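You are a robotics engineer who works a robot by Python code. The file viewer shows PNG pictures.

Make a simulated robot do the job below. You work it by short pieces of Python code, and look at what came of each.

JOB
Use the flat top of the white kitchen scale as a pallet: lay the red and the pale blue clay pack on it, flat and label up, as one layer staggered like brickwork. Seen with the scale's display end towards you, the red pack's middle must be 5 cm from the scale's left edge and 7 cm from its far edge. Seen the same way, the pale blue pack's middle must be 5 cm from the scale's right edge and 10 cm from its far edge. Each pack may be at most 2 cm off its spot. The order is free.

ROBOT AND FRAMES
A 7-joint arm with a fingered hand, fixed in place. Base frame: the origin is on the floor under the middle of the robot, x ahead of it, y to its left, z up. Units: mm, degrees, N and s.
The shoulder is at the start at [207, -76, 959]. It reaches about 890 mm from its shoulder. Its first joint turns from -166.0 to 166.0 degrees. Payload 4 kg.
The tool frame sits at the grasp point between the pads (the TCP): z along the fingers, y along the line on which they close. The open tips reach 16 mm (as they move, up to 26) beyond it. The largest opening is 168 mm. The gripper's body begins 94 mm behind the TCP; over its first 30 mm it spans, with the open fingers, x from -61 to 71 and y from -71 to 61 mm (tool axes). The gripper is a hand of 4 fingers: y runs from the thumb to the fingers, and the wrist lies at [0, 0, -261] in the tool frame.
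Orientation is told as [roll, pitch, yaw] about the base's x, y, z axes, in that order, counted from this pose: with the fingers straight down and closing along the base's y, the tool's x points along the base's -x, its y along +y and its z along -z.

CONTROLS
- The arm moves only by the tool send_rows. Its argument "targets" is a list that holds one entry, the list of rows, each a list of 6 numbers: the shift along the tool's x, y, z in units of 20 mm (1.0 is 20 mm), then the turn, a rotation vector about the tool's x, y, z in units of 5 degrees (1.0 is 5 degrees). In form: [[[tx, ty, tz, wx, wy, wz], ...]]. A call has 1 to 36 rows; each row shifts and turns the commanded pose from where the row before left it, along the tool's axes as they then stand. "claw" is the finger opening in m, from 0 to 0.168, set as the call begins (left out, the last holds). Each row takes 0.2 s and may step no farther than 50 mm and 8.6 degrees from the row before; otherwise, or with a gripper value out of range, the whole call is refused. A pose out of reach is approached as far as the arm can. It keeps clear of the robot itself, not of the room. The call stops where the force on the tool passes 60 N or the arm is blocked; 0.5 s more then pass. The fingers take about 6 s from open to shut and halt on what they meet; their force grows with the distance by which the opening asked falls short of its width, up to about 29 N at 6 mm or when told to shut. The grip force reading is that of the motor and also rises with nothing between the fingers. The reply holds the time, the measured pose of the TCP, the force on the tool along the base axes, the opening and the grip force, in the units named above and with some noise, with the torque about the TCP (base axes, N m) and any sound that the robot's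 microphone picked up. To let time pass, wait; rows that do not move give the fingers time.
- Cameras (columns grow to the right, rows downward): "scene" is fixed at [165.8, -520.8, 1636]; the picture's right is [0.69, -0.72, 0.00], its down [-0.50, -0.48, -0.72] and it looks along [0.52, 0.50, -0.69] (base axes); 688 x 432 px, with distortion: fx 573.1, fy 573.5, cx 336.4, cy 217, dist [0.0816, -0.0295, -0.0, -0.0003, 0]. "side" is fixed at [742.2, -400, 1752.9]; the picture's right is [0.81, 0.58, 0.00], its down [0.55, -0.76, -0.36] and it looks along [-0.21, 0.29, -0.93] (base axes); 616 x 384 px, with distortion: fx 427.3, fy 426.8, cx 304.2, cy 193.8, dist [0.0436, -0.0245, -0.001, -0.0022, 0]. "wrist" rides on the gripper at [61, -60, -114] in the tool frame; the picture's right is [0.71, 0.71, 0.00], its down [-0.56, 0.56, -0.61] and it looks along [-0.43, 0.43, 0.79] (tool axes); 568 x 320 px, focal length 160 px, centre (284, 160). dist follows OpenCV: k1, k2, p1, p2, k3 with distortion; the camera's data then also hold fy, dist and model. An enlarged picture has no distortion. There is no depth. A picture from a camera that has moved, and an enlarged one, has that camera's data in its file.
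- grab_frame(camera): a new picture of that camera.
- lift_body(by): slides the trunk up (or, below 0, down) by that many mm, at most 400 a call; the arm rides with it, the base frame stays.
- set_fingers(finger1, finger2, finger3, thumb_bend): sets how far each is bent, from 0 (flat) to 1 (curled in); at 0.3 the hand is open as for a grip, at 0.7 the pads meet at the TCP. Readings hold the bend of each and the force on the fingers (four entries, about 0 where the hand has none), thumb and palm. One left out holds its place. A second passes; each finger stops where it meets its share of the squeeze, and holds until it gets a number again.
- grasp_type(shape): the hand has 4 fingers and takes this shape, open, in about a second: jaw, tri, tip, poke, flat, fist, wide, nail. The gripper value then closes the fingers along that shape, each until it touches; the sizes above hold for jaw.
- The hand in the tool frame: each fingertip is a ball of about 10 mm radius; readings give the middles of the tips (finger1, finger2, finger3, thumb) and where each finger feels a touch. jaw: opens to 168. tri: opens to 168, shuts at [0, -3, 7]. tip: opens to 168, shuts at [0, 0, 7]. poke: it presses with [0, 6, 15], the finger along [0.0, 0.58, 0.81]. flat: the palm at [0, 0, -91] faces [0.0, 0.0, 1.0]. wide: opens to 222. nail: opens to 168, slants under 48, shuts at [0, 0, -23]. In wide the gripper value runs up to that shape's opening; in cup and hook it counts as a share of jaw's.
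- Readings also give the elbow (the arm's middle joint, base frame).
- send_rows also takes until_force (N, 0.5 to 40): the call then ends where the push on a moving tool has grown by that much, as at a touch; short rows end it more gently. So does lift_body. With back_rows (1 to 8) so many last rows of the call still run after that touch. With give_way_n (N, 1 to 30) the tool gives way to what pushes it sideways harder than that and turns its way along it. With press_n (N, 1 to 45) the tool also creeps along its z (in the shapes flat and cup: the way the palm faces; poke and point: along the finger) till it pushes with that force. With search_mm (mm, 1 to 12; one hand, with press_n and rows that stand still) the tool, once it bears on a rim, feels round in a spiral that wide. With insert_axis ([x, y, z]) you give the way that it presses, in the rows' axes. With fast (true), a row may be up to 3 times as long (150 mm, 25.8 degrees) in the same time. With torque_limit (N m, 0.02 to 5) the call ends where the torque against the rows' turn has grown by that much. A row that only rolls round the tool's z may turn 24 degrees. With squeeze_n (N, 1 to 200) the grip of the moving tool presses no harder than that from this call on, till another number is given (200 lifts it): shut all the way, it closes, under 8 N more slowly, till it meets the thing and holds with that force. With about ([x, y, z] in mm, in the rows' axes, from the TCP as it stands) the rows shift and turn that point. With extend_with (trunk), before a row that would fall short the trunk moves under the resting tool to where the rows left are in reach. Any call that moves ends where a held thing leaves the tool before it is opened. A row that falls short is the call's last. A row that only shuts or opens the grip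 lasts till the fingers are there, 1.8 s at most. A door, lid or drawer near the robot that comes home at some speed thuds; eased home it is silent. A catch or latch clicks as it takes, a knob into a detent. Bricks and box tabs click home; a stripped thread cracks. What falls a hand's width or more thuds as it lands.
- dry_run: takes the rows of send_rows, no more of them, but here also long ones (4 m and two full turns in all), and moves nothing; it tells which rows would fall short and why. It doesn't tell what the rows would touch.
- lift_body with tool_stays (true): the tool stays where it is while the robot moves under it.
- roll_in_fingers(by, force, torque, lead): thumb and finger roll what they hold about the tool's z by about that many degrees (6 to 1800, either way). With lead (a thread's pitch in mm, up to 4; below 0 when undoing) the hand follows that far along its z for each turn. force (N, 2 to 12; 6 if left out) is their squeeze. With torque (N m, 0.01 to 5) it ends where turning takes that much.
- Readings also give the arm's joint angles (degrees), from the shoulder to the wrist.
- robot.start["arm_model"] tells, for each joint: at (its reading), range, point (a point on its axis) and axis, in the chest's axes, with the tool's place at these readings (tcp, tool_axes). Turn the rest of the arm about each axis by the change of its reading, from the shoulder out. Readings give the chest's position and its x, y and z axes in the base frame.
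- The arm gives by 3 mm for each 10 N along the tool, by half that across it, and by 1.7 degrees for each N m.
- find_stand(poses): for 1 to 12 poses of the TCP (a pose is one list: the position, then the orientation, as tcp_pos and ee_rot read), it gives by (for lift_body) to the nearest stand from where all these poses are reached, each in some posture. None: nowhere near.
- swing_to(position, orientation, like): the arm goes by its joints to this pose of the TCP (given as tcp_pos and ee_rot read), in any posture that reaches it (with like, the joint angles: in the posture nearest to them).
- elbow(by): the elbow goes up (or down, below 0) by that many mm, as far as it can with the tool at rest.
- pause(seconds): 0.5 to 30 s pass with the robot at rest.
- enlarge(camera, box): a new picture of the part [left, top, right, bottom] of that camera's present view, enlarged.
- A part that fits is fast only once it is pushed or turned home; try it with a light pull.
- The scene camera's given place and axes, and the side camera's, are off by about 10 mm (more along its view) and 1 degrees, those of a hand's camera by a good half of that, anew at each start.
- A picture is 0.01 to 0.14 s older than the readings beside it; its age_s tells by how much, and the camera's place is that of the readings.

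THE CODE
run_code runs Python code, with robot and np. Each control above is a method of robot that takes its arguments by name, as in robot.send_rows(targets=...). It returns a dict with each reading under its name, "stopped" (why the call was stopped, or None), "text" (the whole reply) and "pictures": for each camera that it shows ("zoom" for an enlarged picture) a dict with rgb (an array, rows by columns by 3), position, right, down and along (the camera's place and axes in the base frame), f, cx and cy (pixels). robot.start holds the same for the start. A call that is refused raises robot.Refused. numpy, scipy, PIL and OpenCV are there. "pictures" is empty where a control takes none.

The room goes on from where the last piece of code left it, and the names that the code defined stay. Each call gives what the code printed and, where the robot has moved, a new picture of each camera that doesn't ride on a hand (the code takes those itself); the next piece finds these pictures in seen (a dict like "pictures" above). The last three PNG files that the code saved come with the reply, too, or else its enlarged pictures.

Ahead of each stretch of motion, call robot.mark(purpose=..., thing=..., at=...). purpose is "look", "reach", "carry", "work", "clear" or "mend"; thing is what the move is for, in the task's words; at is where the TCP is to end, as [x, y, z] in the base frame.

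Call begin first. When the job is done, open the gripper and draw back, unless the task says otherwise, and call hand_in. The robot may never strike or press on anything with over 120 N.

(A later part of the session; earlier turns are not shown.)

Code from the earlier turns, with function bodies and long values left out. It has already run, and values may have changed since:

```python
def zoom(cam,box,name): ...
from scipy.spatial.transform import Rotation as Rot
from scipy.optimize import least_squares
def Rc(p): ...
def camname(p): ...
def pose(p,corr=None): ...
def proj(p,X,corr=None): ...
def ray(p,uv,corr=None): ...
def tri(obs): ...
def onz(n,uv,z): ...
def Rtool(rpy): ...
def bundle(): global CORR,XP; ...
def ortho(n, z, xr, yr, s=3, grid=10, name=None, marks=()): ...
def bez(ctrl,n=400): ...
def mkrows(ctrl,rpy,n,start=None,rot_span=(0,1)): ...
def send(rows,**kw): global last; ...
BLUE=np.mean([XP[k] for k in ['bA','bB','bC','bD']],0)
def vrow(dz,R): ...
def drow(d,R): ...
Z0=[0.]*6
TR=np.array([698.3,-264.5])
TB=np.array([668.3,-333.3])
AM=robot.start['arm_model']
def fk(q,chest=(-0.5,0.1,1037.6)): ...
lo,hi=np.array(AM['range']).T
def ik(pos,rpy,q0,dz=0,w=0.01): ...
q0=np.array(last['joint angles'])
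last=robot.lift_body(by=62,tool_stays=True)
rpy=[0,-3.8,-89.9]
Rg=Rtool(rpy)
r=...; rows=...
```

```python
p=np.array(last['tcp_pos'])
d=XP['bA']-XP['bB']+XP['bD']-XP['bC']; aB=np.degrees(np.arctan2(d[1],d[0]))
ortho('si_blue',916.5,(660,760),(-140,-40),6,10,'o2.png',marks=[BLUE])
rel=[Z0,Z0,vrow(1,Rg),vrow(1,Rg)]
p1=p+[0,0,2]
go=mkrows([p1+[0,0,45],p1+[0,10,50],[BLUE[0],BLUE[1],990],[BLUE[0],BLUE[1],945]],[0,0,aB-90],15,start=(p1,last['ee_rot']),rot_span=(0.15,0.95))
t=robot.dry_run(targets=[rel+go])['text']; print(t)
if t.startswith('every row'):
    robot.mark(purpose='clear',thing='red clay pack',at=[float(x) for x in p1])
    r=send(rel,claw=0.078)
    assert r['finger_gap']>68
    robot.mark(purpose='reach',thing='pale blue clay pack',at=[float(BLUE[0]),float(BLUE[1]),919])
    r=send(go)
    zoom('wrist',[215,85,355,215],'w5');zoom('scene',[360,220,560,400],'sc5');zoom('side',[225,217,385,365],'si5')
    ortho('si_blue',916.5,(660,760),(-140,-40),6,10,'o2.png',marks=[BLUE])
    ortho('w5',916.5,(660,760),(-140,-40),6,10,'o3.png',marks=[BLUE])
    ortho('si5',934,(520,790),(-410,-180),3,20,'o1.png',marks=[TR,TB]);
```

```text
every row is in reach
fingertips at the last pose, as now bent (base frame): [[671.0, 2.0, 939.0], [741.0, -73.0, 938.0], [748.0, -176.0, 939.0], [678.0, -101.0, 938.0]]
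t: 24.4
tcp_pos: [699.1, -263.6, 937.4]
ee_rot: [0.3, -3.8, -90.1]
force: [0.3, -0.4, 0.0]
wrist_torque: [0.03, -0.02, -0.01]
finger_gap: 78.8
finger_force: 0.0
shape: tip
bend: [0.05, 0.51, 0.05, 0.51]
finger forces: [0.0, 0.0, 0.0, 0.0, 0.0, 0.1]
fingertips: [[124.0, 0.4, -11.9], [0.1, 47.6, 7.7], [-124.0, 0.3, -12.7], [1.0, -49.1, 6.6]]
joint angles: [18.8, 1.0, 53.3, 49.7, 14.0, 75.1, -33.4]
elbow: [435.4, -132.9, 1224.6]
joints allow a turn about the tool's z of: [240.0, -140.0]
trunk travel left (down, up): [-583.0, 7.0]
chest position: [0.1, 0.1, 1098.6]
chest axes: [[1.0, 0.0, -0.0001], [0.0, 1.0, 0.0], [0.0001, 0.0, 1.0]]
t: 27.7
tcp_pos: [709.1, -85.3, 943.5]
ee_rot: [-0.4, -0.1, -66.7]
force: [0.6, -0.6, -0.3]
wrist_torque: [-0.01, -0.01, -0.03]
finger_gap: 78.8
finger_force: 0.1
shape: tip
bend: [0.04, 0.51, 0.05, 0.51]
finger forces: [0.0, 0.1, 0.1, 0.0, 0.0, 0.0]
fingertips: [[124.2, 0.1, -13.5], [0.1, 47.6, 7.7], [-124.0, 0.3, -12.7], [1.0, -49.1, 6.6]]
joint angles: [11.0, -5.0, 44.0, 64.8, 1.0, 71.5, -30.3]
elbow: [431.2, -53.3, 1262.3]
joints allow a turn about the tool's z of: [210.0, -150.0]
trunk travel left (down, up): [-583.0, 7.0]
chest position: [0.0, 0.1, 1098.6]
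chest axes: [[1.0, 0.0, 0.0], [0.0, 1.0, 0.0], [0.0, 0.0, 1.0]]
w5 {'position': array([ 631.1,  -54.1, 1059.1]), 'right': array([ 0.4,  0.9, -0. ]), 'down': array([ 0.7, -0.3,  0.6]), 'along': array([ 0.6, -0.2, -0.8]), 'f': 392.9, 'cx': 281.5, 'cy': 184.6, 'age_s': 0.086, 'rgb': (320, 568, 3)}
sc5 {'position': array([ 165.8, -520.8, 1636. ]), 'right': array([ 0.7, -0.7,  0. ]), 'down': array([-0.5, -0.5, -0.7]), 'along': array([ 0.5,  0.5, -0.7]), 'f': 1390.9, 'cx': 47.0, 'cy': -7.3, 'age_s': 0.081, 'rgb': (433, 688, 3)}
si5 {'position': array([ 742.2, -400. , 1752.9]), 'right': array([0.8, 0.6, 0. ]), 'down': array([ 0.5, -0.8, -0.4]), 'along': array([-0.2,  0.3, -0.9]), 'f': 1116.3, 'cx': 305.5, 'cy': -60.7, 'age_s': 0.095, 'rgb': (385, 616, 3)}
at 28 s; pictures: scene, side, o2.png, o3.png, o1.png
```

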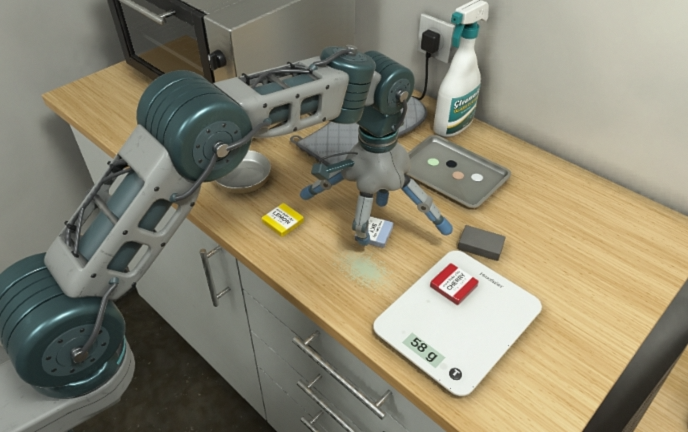

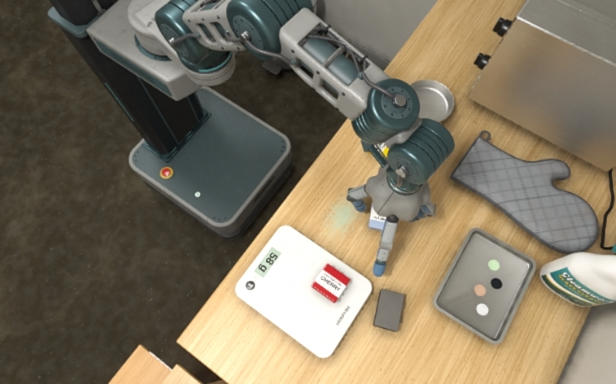

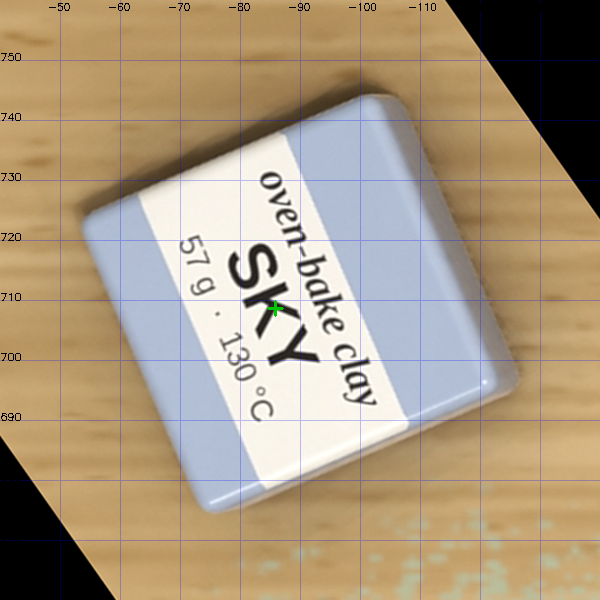

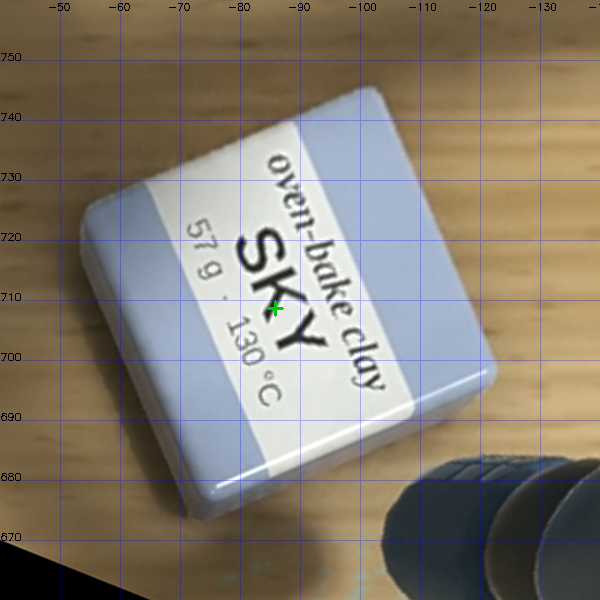

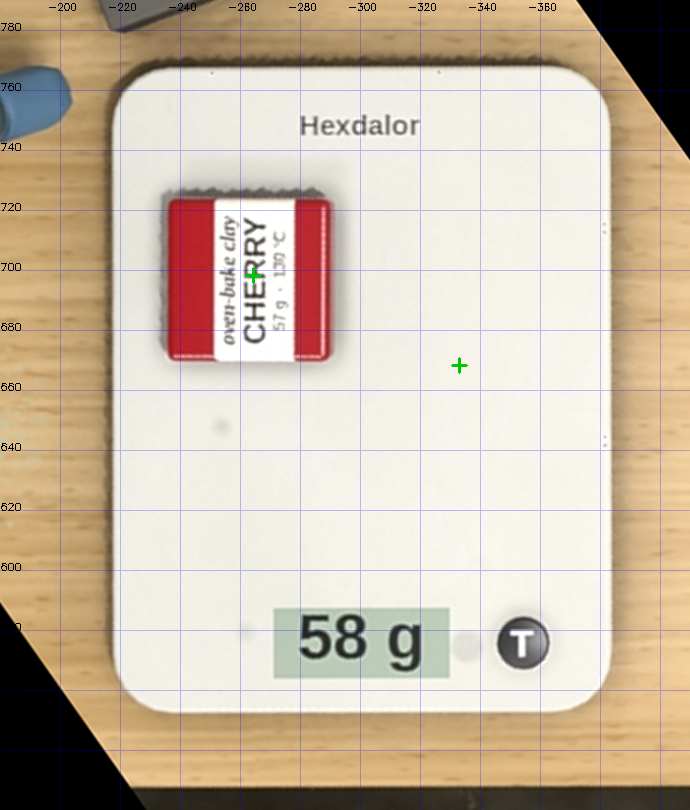

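```python
BLUE=np.array([710.2,-88.,916.5])
robot.mark(purpose='reach',thing='pale blue clay pack',at=[710.2,-88.,918.7])
rpy=[0,0,aB-90];Rg=Rtool(rpy)
# start from the commanded pose of the last call
cmd=(np.array([709.0,-85.6,944.0]),[-0.3,0,aB-90])
rows=mkrows([[710.2,-88,932],[710.2,-88,918.7]],rpy,7,start=cmd)
r=send(rows,until_force=3,claw=0.072)
zoom('wrist',[215,85,355,215],'w6');zoom('scene',[324,192,464,272],'sc6');
```

```text
t: 29.6
tcp_pos: [710.2, -88.2, 918.4]
ee_rot: [0.0, 0.1, -66.7]
force: [-0.8, -0.4, -0.1]
wrist_torque: [-0.03, -0.01, 0.0]
finger_gap: 70.5
finger_force: 0.0
shape: tip
bend: [0.05, 0.53, 0.04, 0.53]
finger forces: [0.0, 0.1, 0.1, 0.1, 0.1, 0.0]
fingertips: [[123.9, -0.2, -12.2], [0.3, 45.2, 7.4], [-124.0, 0.3, -12.7], [0.2, -45.7, 6.9]]
joint angles: [11.4, -4.8, 45.7, 66.9, -0.2, 67.5, -29.8]
elbow: [432.9, -57.2, 1256.3]
joints allow a turn about the tool's z of: [210.0, -150.0]
trunk travel left (down, up): [-583.0, 7.0]
chest position: [0.2, 0.1, 1098.6]
chest axes: [[1.0, 0.0, -0.0002], [0.0, 1.0, 0.0], [0.0002, 0.0, 1.0]]
w6 {'position': array([ 630.4,  -57.3, 1034.3]), 'right': array([0.4, 0.9, 0. ]), 'down': array([ 0.7, -0.3,  0.6]), 'along': array([ 0.6, -0.2, -0.8]), 'f': 392.9, 'cx': 281.5, 'cy': 184.6, 'age_s': 0.097, 'rgb': (320, 568, 3)}
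sc6 {'position': array([ 165.8, -520.8, 1636. ]), 'right': array([ 0.7, -0.7,  0. ]), 'down': array([-0.5, -0.5, -0.7]), 'along': array([ 0.5,  0.5, -0.7]), 'f': 2826.6, 'cx': 60.9, 'cy': 142.5, 'age_s': 0.092, 'rgb': (433, 688, 3)}
at 30 s; pictures: scene, side, w6.png, sc6.png
```

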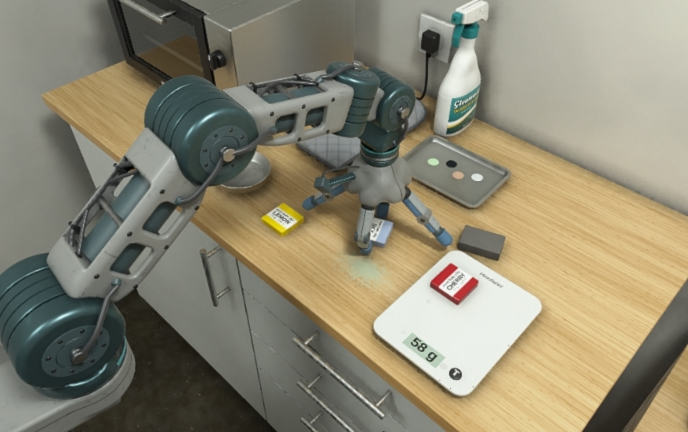

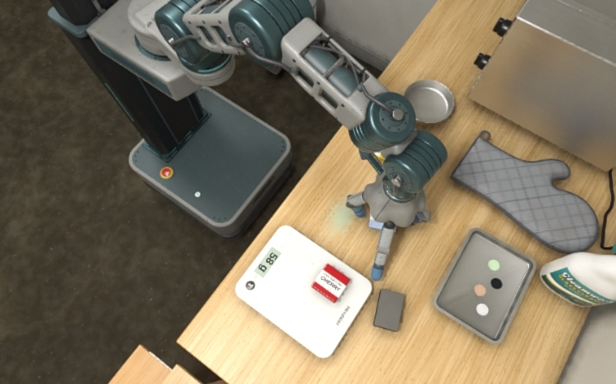

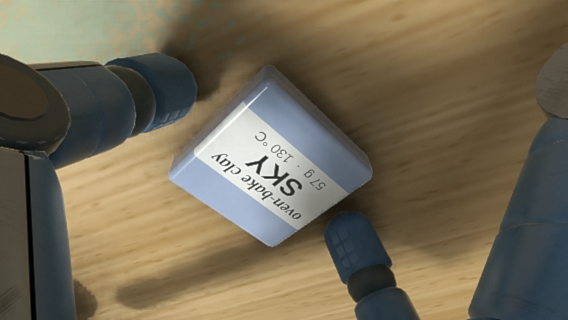

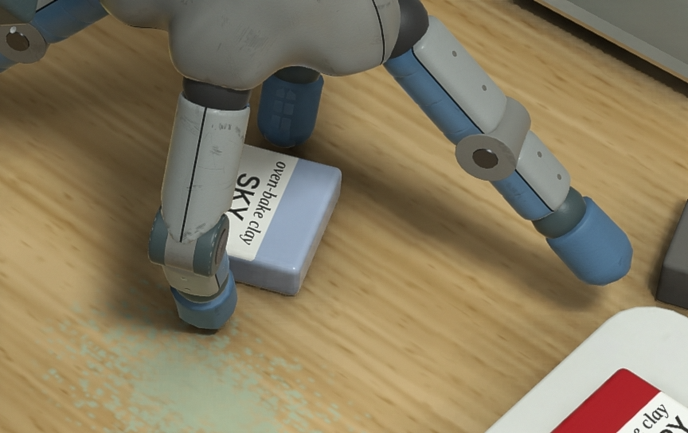

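```python
r=send([Z0]*6,claw=0.043,squeeze_n=8)
zoom('wrist',[215,85,355,215],'w7');zoom('scene',[324,192,464,272],'sc7');
p=np.array(last['tcp_pos'])
carry=mkrows([p+[0,0,60],p+[0,-10,75],[TB[0]+5,TB[1]+60,985],[*TB,990],[*TB,948]],[0,0,-90],18,rot_span=(0.15,0.85))
print(robot.dry_run(targets=[carry])['text'])
q=p.copy();R=Rtool(last['ee_rot'])
for row in carry:
    q=q+R@np.array(row[:3])*20;R=R@Rot.from_rotvec(np.array(row[3:])*5,degrees=True).as_matrix();print(q)
```

```text
t: 31.4
tcp_pos: [710.1, -88.4, 918.5]
ee_rot: [0.0, 0.1, -66.7]
force: [0.0, -0.6, 0.1]
mean force: [-0.11, -0.03, 0.28]
wrist_torque: [0.0, -0.01, -0.01]
finger_gap: 52.3
finger_force: 8.4
shape: tip
bend: [0.25, 0.58, 0.25, 0.57]
finger forces: [0.0, 7.3, 0.0, 0.1, 7.3, 0.0]
fingertips: [[100.0, 0.1, 3.6], [0.1, 35.4, 5.9], [-100.1, 0.1, 4.0], [-0.4, -34.0, 6.8]]
touch: [-, [0.7, 28.4, 5.4], -, [0.2, -27.4, 5.9]]
joint angles: [11.4, -4.8, 45.7, 66.9, -0.2, 67.4, -29.8]
elbow: [432.9, -57.2, 1256.3]
joints allow a turn about the tool's z of: [210.0, -150.0]
trunk travel left (down, up): [-583.0, 7.0]
chest position: [0.1, 0.1, 1098.6]
chest axes: [[1.0, 0.0, -0.0001], [0.0, 1.0, 0.0], [0.0001, 0.0, 1.0]]
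w7 {'position': array([ 630.3,  -57.4, 1034.2]), 'right': array([0.4, 0.9, 0. ]), 'down': array([ 0.7, -0.3,  0.6]), 'along': array([ 0.6, -0.2, -0.8]), 'f': 392.9, 'cx': 281.5, 'cy': 184.6, 'age_s': 0.088, 'rgb': (320, 568, 3)}
sc7 {'position': array([ 165.8, -520.8, 1636. ]), 'right': array([ 0.7, -0.7,  0. ]), 'down': array([-0.5, -0.5, -0.7]), 'along': array([ 0.5,  0.5, -0.7]), 'f': 2826.6, 'cx': 60.9, 'cy': 142.5, 'age_s': 0.083, 'rgb': (433, 688, 3)}
every row is in reach
fingertips at the last pose, as now bent (base frame): [[669.0, -235.0, 944.0], [705.0, -334.0, 943.0], [670.0, -435.0, 945.0], [636.0, -335.0, 942.0]]
[710.1 -88.4 921.2]
[710.1 -88.6 928.9]
[709.9 -89.9 940.8]
[709.  -95.6 955.4]
[ 706.5 -109.3  967.9]
[ 703.  -128.7  975.8]
[ 698.9 -151.1  980.4]
[ 694.5 -175.   983.1]
[ 690.  -199.6  984.3]
[ 685.6 -224.3  984.5]
[ 681.3 -248.4  983.7]
[ 677.5 -271.2  981.9]
[ 674.1 -292.1  979. ]
[ 671.3 -310.1  974.4]
[ 669.4 -324.   967.4]
[ 668.5 -331.5  958.1]
[ 668.3 -333.2  950.7]
[ 668.3 -333.3  948. ]
at 31 s; pictures: scene, side, w7.png, sc7.png
```

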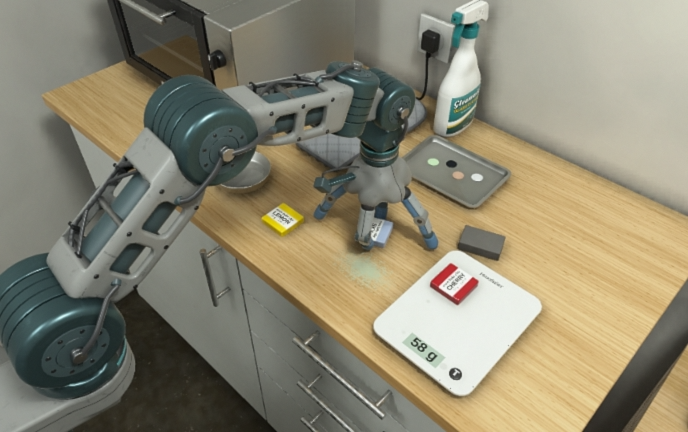

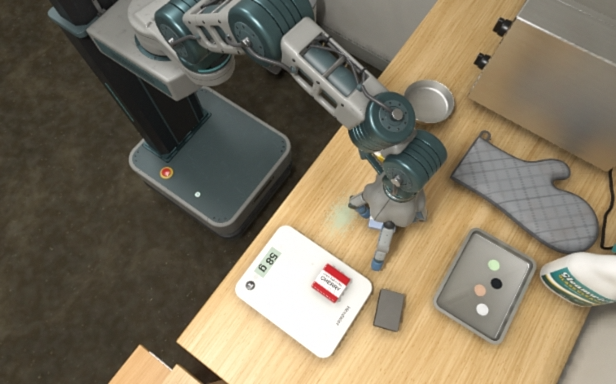

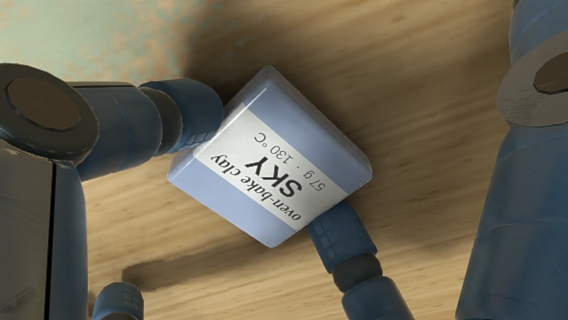

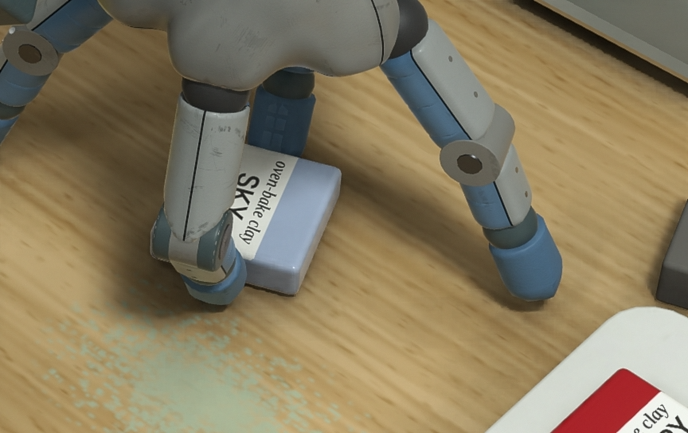

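```python
last=robot.set_fingers(finger1=0.0,finger3=0.0); print(last['text'])
zoom('wrist',[215,85,355,215],'w7');zoom('scene',[324,192,464,272],'sc7');
```

```text
t: 32.4
tcp_pos: [710.1, -88.4, 918.5]
ee_rot: [0.0, 0.1, -66.7]
force: [0.6, -1.2, -0.4]
mean force: [0.25, 0.14, -0.08]
wrist_torque: [-0.02, 0.01, 0.0]
finger_gap: 101.1
finger_force: 7.3
shape: fingers
bend: [0.16, 0.58, 0.18, 0.57]
finger forces: [0.0, 7.1, 0.0, 0.0, 7.1, 0.0]
fingertips: [[110.4, -0.3, -2.5], [0.1, 35.4, 5.9], [-108.3, -0.7, 0.6], [-0.5, -35.2, 6.6]]
touch: [-, [-0.1, 27.5, 5.7], -, [-0.2, -26.7, 5.6]]
joint angles: [11.4, -4.8, 45.7, 66.9, -0.2, 67.4, -29.8]
elbow: [432.9, -57.2, 1256.3]
trunk travel left (down, up): [-583.0, 7.0]
chest position: [0.1, 0.1, 1098.6]
chest axes: [[1.0, 0.0, -0.0001], [0.0, 1.0, 0.0], [0.0001, 0.0, 1.0]]
w7 {'position': array([ 630.3,  -57.4, 1034.2]), 'right': array([0.4, 0.9, 0. ]), 'down': array([ 0.7, -0.3,  0.6]), 'along': array([ 0.6, -0.2, -0.8]), 'f': 392.9, 'cx': 281.5, 'cy': 184.6, 'age_s': 0.097, 'rgb': (320, 568, 3)}
sc7 {'position': array([ 165.8, -520.8, 1636. ]), 'right': array([ 0.7, -0.7,  0. ]), 'down': array([-0.5, -0.5, -0.7]), 'along': array([ 0.5,  0.5, -0.7]), 'f': 2826.6, 'cx': 60.9, 'cy': 142.5, 'age_s': 0.092, 'rgb': (433, 688, 3)}
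at 32 s; pictures: scene, side, w7.png, sc7.png
```

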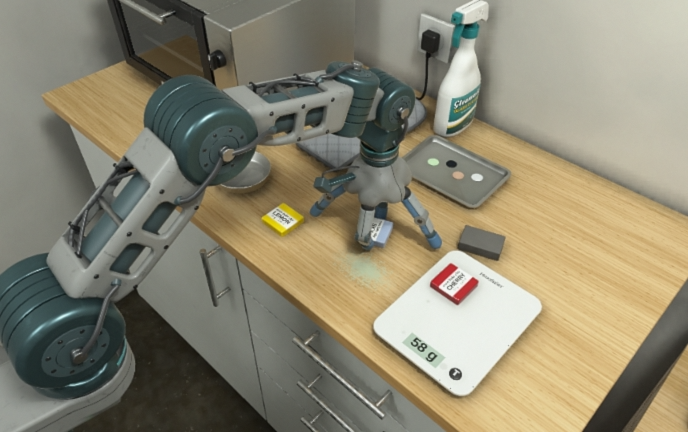

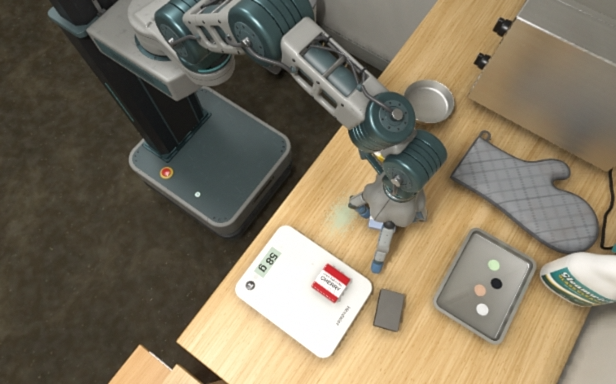

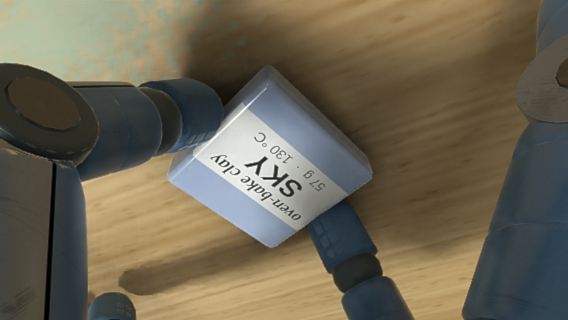

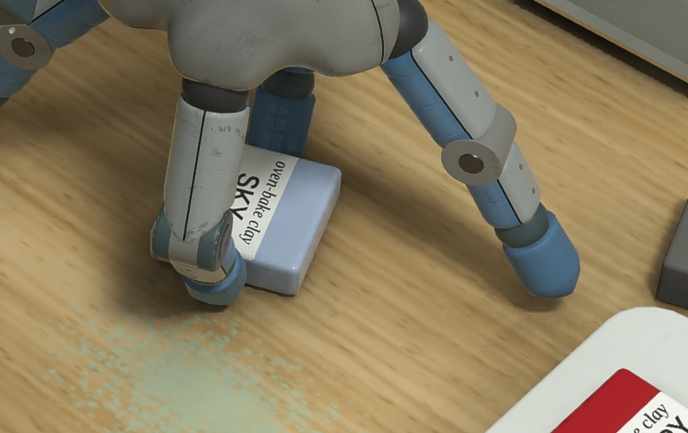

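```python
robot.mark(purpose='carry',thing='pale blue clay pack',at=[668.3,-333.3,936])
p=np.array(last['tcp_pos'])
carry=mkrows([p+[0,0,60],p+[0,-10,75],[TB[0]+5,TB[1]+60,985],[*TB,990],[*TB,951]],[0,0,-90.1],18,rot_span=(0.15,0.85))
t=robot.dry_run(targets=[carry])['text'];print(t)
assert t.startswith('every row')
r=send(carry)
zoom('wrist',[215,85,355,215],'w8');zoom('scene',[360,220,560,400],'sc8');zoom('side',[225,217,385,365],'si8');
```

```text
every row is in reach
fingertips at the last pose, as now bent (base frame): [[669.0, -223.0, 953.0], [705.0, -334.0, 946.0], [670.0, -442.0, 952.0], [635.0, -334.0, 946.0]]
t: 36.3
tcp_pos: [669.2, -333.7, 951.1]
ee_rot: [0.0, 0.1, -89.7]
force: [-0.4, 0.4, -1.2]
wrist_torque: [0.01, 0.01, -0.02]
finger_gap: 103.9
finger_force: 6.8
shape: fingers
bend: [0.15, 0.58, 0.17, 0.57]
finger forces: [0.0, 7.0, 0.1, 0.0, 7.0, 0.1]
fingertips: [[112.6, 0.2, -5.3], [0.1, 35.4, 5.9], [-109.9, 0.5, -1.2], [-0.5, -35.2, 6.6]]
touch: [-, [0.2, 28.4, 6.5], -, [0.1, -26.8, 6.0]]
joint angles: [25.5, 4.5, 57.4, 39.3, -0.8, 83.2, -29.4]
elbow: [420.5, -191.5, 1206.2]
joints allow a turn about the tool's z of: [230.0, -170.0]
trunk travel left (down, up): [-583.0, 7.0]
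chest position: [0.2, -0.1, 1098.6]
chest axes: [[1.0, 0.0, -0.0002], [0.0, 1.0, 0.0002], [0.0002, -0.0002, 1.0]]
w8 {'position': array([ 608.6, -274.6, 1066.3]), 'right': array([0.7, 0.7, 0. ]), 'down': array([ 0.6, -0.6,  0.6]), 'along': array([ 0.4, -0.4, -0.8]), 'f': 392.9, 'cx': 281.5, 'cy': 184.6, 'age_s': 0.095, 'rgb': (320, 568, 3)}
sc8 {'position': array([ 165.8, -520.8, 1636. ]), 'right': array([ 0.7, -0.7,  0. ]), 'down': array([-0.5, -0.5, -0.7]), 'along': array([ 0.5,  0.5, -0.7]), 'f': 1390.9, 'cx': 47.0, 'cy': -7.3, 'age_s': 0.09, 'rgb': (433, 688, 3)}
si8 {'position': array([ 742.2, -400. , 1752.9]), 'right': array([0.8, 0.6, 0. ]), 'down': array([ 0.5, -0.8, -0.4]), 'along': array([-0.2,  0.3, -0.9]), 'f': 1116.3, 'cx': 305.5, 'cy': -60.7, 'age_s': 0.07, 'rgb': (385, 616, 3)}
at 36 s; pictures: scene, side, w8.png, sc8.png, si8.png
```

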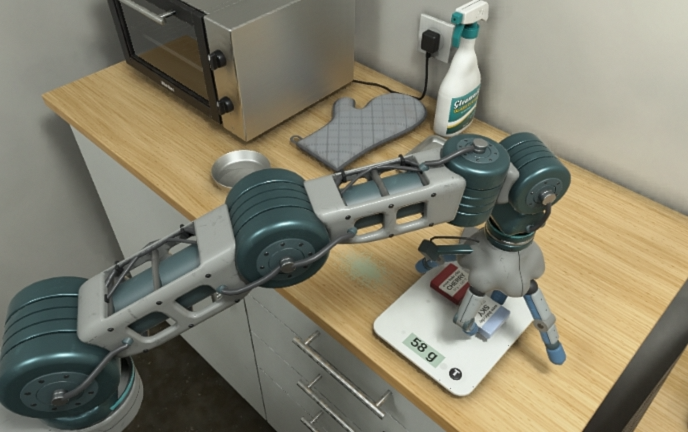

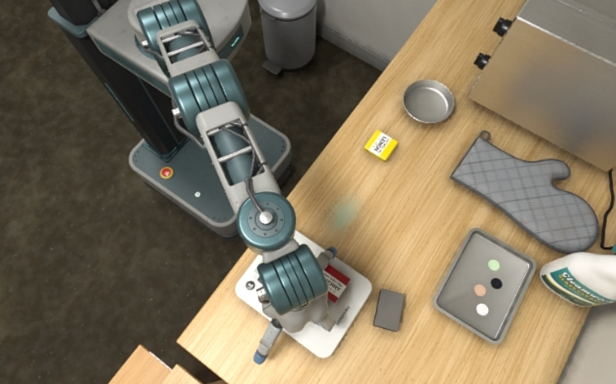

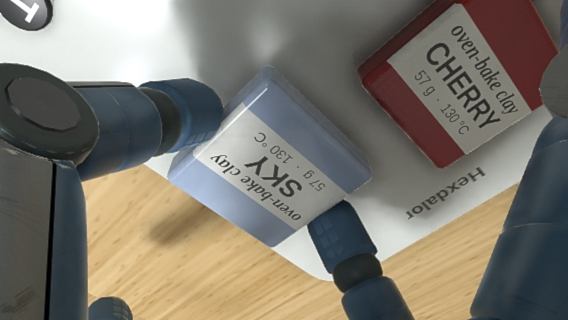

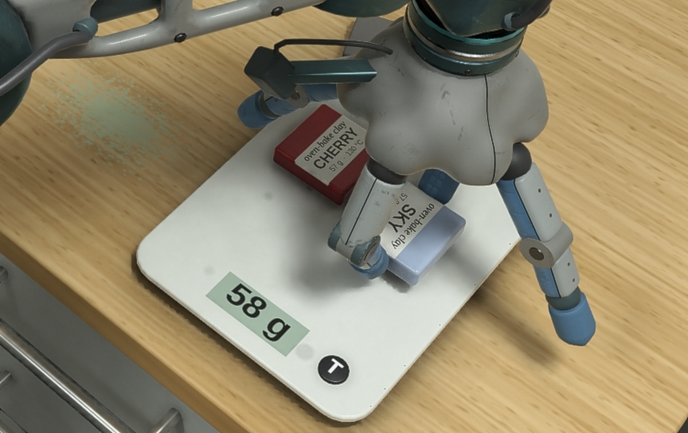

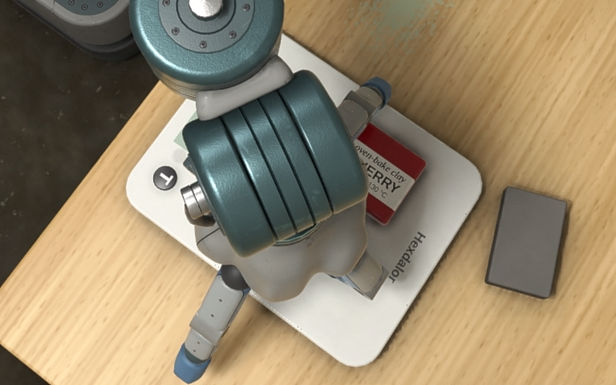

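```python
rpy=[0,0,-90];Rg=Rtool(rpy)
rows=[drow([-0.4,0.3,-3],Rg),drow([-0.4,0.3,-4],Rg),vrow(-3,Rg),vrow(-2,Rg)]+[vrow(-1.5,Rg)]*5+[vrow(0.3,Rg)]
r=send(rows,until_force=2.5,back_rows=1)
zoom('wrist',[215,65,415,215],'w8');zoom('scene',[380,230,540,380],'sc8');zoom('side',[275,230,375,330],'si8');
```

```text
t: 39.0
tcp_pos: [669.7, -334.2, 934.4]
ee_rot: [0.1, 0.0, -89.7]
force: [-0.4, 0.4, 0.4]
wrist_torque: [0.0, -0.02, 0.01]
finger_gap: 103.9
finger_force: 8.0
shape: fingers
bend: [0.15, 0.58, 0.17, 0.57]
finger forces: [0.0, 7.6, 0.0, 0.0, 7.3, 0.0]
fingertips: [[112.6, 0.2, -5.3], [-0.2, 34.3, 6.6], [-109.9, 0.5, -1.2], [-0.5, -35.2, 6.6]]
touch: [-, [0.3, 27.0, 6.0], -, [-0.7, -28.6, 6.9]]
joint angles: [25.1, 4.9, 57.3, 42.7, -0.5, 80.0, -29.8]
elbow: [419.1, -186.7, 1210.9]
joints allow a turn about the tool's z of: [230.0, -180.0]
a touch in row 9; it went on from row 10
trunk travel left (down, up): [-583.0, 7.0]
chest position: [0.0, 0.1, 1098.6]
chest axes: [[1.0, 0.0, 0.0], [0.0, 1.0, 0.0], [0.0, 0.0, 1.0]]
w8 {'position': array([ 608.2, -273.4, 1050. ]), 'right': array([0.7, 0.7, 0. ]), 'down': array([ 0.6, -0.6,  0.6]), 'along': array([ 0.4, -0.4, -0.8]), 'f': 340.5, 'cx': 217.9, 'cy': 202.7, 'age_s': 0.098, 'rgb': (320, 568, 3)}
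sc8 {'position': array([ 165.8, -520.8, 1636. ]), 'right': array([ 0.7, -0.7,  0. ]), 'down': array([-0.5, -0.5, -0.7]), 'along': array([ 0.5,  0.5, -0.7]), 'f': 1666.3, 'cx': -12.3, 'cy': -37.4, 'age_s': 0.093, 'rgb': (433, 688, 3)}
si8 {'position': array([ 742.2, -400. , 1752.9]), 'right': array([0.8, 0.6, 0. ]), 'down': array([ 0.5, -0.8, -0.4]), 'along': array([-0.2,  0.3, -0.9]), 'f': 1649.6, 'cx': 227.5, 'cy': -139.8, 'age_s': 0.074, 'rgb': (385, 616, 3)}
at 39 s; pictures: scene, side, w8.png, sc8.png, si8.png
```

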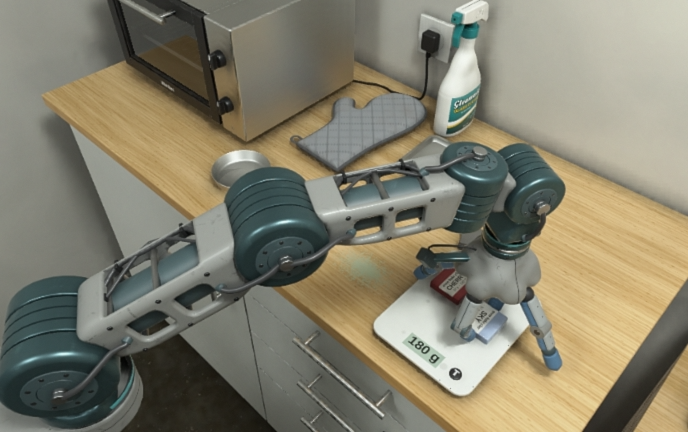

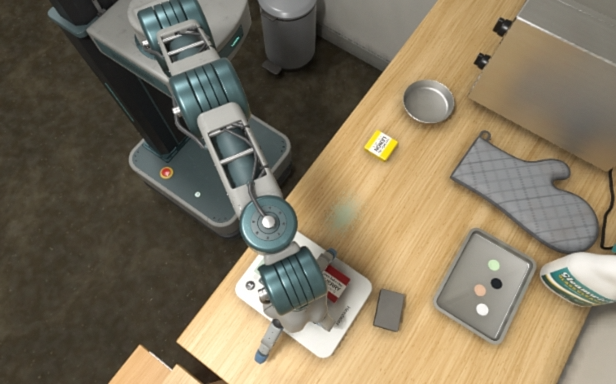

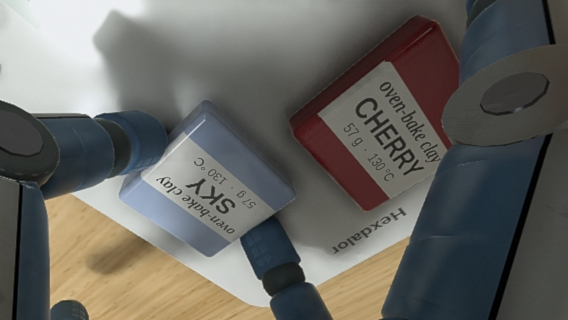

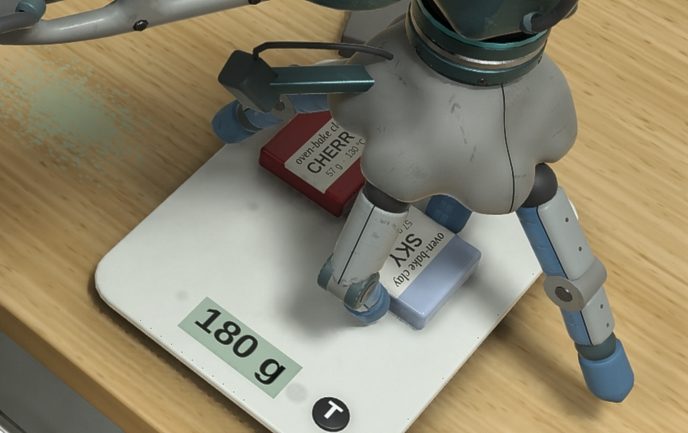

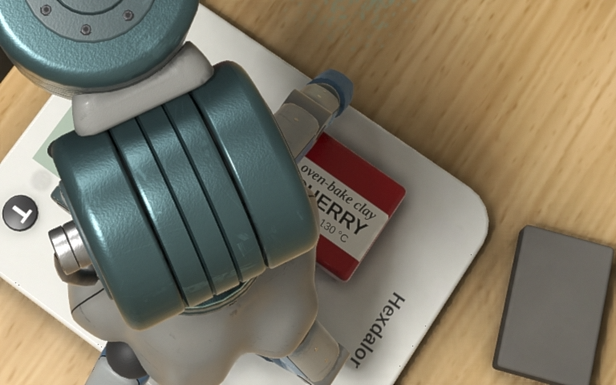

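```python
robot.mark(purpose='clear',thing='pale blue clay pack',at=[540,-150,1060])
last=robot.set_fingers(finger2=0.48,thumb_bend=0.48); print(last['text'])
p=np.array(last['tcp_pos'])
back=mkrows([p+[0,0,55],p+[0,5,70],[600,-260,1050],[540,-150,1060]],[0,0,-90],15)
print(robot.dry_run(targets=[back])['text'])
q=p.copy();R=Rtool(last['ee_rot'])
for row in back[:7]:
    q=q+R@np.array(row[:3])*20;print(q)
zoom('wrist',[215,65,415,215],'w8');zoom('scene',[380,230,540,380],'sc8');
```

```text
t: 40.3
tcp_pos: [669.8, -334.2, 934.9]
ee_rot: [0.1, 0.0, -89.7]
force: [0.5, 1.0, 0.0]
mean force: [0.04, -0.08, 0.09]
wrist_torque: [-0.02, 0.02, 0.0]
finger_gap: 122.0
finger_force: 0.2
shape: fingers
bend: [0.05, 0.53, 0.07, 0.49]
finger forces: [0.1, 0.1, 0.0, 0.0, 0.0, 0.1]
fingertips: [[123.9, 0.2, -13.2], [0.0, 45.5, 6.5], [-121.8, -0.3, -10.6], [0.2, -55.5, 7.0]]
joint angles: [25.1, 4.9, 57.3, 42.5, -0.5, 80.1, -29.8]
elbow: [419.1, -186.7, 1210.9]
trunk travel left (down, up): [-583.0, 7.0]
chest position: [0.1, -0.0, 1098.6]
chest axes: [[1.0, 0.0, -0.0001], [0.0, 1.0, 0.0001], [0.0001, -0.0001, 1.0]]
every row is in reach
fingertips at the last pose, as now bent (base frame): [[540.0, -25.0, 1074.0], [586.0, -149.0, 1054.0], [539.0, -271.0, 1072.0], [485.0, -149.0, 1054.0]]
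[ 669.8 -334.2  938.5]
[ 669.7 -334.   948.8]
[ 668.8 -332.6  964.5]
[ 664.4 -327.   983.4]
[ 654.2 -314.5 1000.9]
[ 640.1 -297.2 1015. ]
[ 624.2 -277.2 1026.5]
w8 {'position': array([ 608.3, -273.5, 1050.5]), 'right': array([0.7, 0.7, 0. ]), 'down': array([ 0.6, -0.6,  0.6]), 'along': array([ 0.4, -0.4, -0.8]), 'f': 340.5, 'cx': 217.9, 'cy': 202.7, 'age_s': 0.075, 'rgb': (320, 568, 3)}
sc8 {'position': array([ 165.8, -520.8, 1636. ]), 'right': array([ 0.7, -0.7,  0. ]), 'down': array([-0.5, -0.5, -0.7]), 'along': array([ 0.5,  0.5, -0.7]), 'f': 1666.3, 'cx': -12.3, 'cy': -37.4, 'age_s': 0.07, 'rgb': (433, 688, 3)}
at 40 s; pictures: scene, side, w8.png, sc8.png
```

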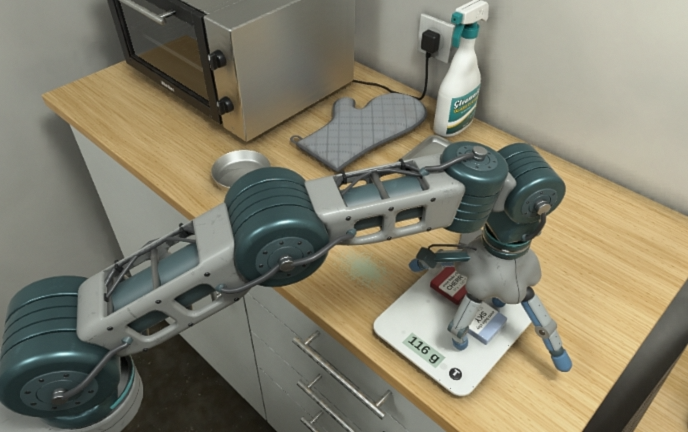

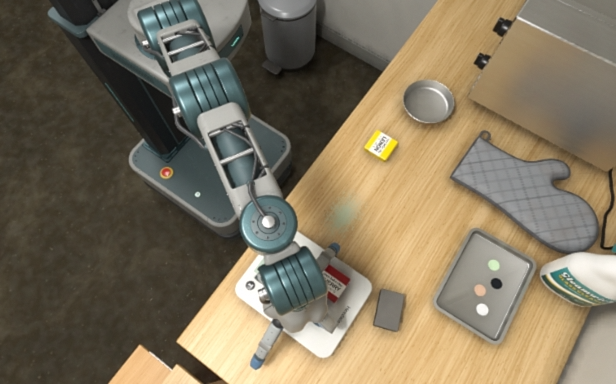

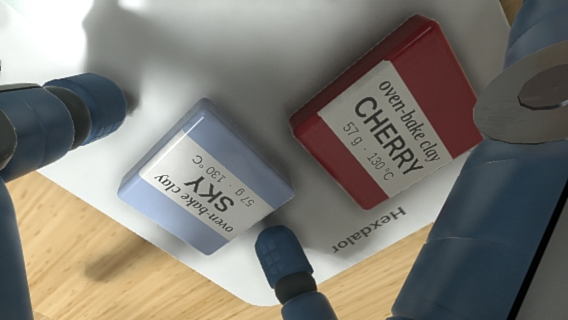

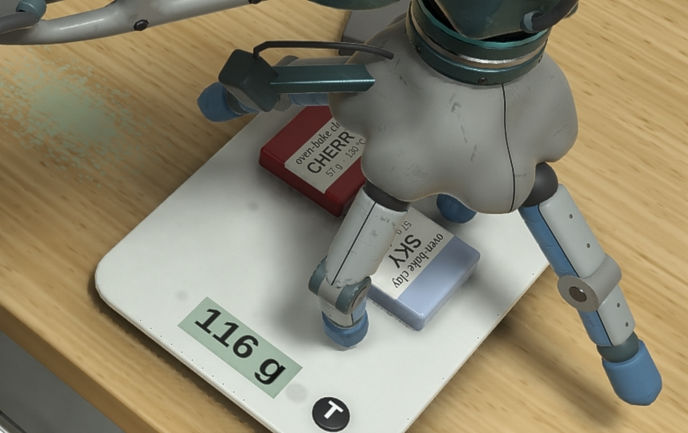

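```python
r=send(back)
zoom('side',[225,217,385,365],'si9');zoom('scene',[360,235,560,405],'sc9')
s=4;xr=(520,790);yr=(-410,-180)
A=ortho('si9',919,xr,yr,s).astype(int);B=ortho('si9',933.5,xr,yr,s).astype(int)
from scipy import ndimage as ni
m=(A.min(2)>175)&(np.ptp(A,axis=2)<35); l,n=ni.label(m); m=ni.binary_fill_holes(l==np.argmax(np.bincount(l.ravel())[1:])+1)
rr=np.where(m.sum(1)>200)[0];cc=np.where(m.sum(0)>200)[0]
far,near,left,right=xr[1]-rr[0]/s,xr[1]-rr[-1]/s,yr[1]-cc[0]/s,yr[1]-cc[-1]/s
print('scale',far,near,left,right)
for nm,m in [('red',(B[...,0]-B[...,1]>90)),('blue',(B[...,2]-B[...,0]>18))]:
    rr=np.where(m.sum(1)>30)[0];cc=np.where(m.sum(0)>60)[0]
    x=xr[1]-(rr[0]+rr[-1])/2/s;y=yr[1]-(cc[0]+cc[-1])/2/s
    print(nm,'size',np.ptp(rr)/s,np.ptp(cc)/s,'from far',far-x,'from left',left-y,'from right',y-right)
ortho('si9',933.5,xr,yr,3,20,'o1.png',marks=[TR,TB]);
```

```text
t: 43.7
tcp_pos: [540.3, -147.9, 1059.8]
ee_rot: [-0.2, -0.2, -90.2]
force: [0.8, 0.2, 0.4]
wrist_torque: [0.01, -0.02, -0.01]
finger_gap: 129.8
finger_force: 0.1
shape: fingers
bend: [0.0, 0.48, 0.0, 0.48]
finger forces: [0.0, 0.1, 0.0, 0.1, 0.0, 0.0]
fingertips: [[131.4, 0.1, -19.5], [0.4, 55.7, 7.3], [-131.1, -0.1, -20.1], [0.3, -56.4, 6.9]]
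joint angles: [11.6, 8.1, 3.5, 101.2, 0.9, 75.5, -20.3]
elbow: [272.7, -50.7, 1358.8]
joints allow a turn about the tool's z of: [200.0, -160.0]
trunk travel left (down, up): [-583.0, 7.0]
chest position: [0.1, 0.2, 1098.6]
chest axes: [[1.0, 0.0, -0.0001], [0.0, 1.0, -0.0001], [0.0001, 0.0001, 1.0]]
si9 {'position': array([ 742.2, -400. , 1752.9]), 'right': array([0.8, 0.6, 0. ]), 'down': array([ 0.5, -0.8, -0.4]), 'along': array([-0.2,  0.3, -0.9]), 'f': 1116.3, 'cx': 305.5, 'cy': -60.7, 'age_s': 0.068, 'rgb': (385, 616, 3)}
sc9 {'position': array([ 165.8, -520.8, 1636. ]), 'right': array([ 0.7, -0.7,  0. ]), 'down': array([-0.5, -0.5, -0.7]), 'along': array([ 0.5,  0.5, -0.7]), 'f': 1473.1, 'cx': 29.5, 'cy': -45.8, 'age_s': 0.087, 'rgb': (433, 688, 3)}
scale 767.75 549.5 -214.5 -383.0
red size 52.0 53.0 from far 70.75 from left 48.25 from right 120.25
blue size 53.5 53.5 from far 100.75 from left 117.5 from right 51.0
at 44 s; pictures: scene, side, si9.png, sc9.png, o1.png
```

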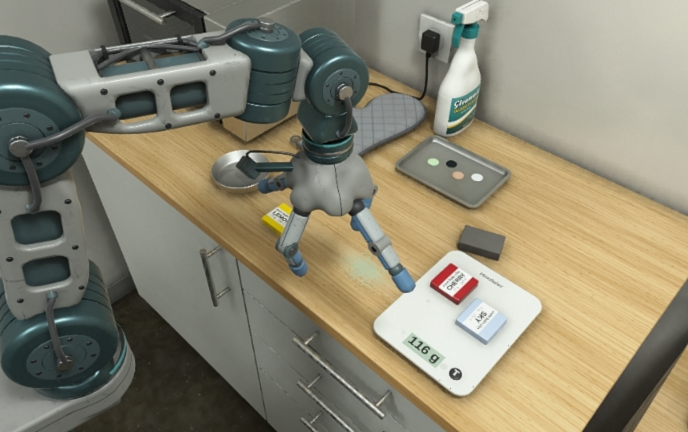

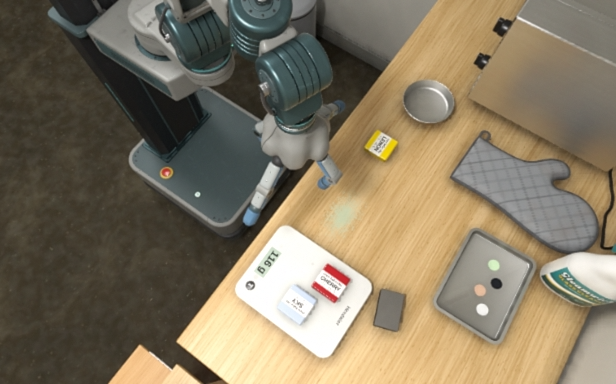

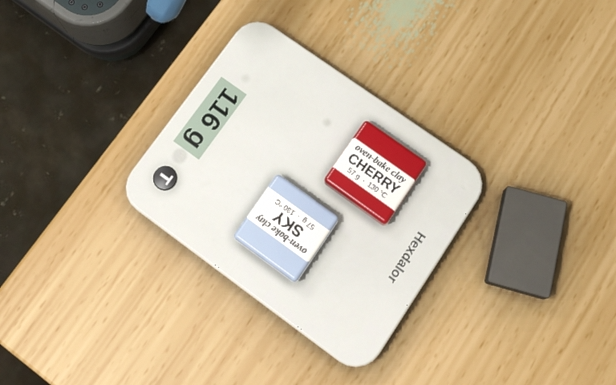

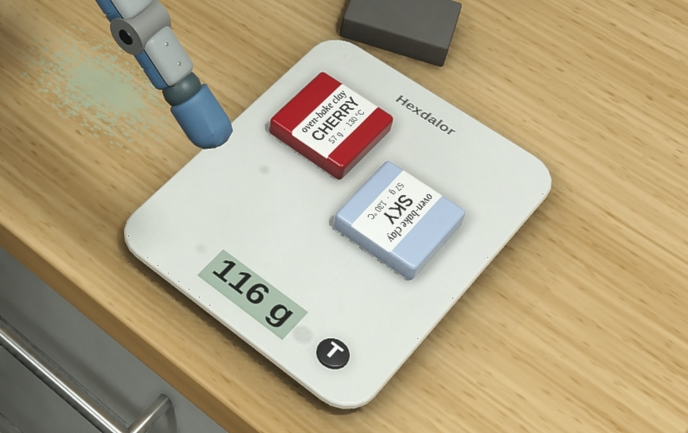

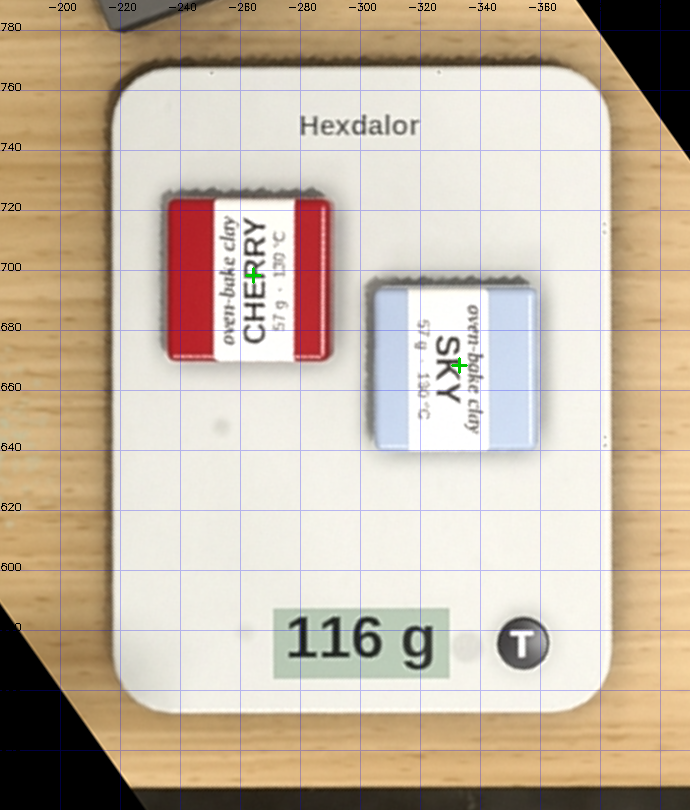

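Request:
hand_in()

```text
Handed in.
```

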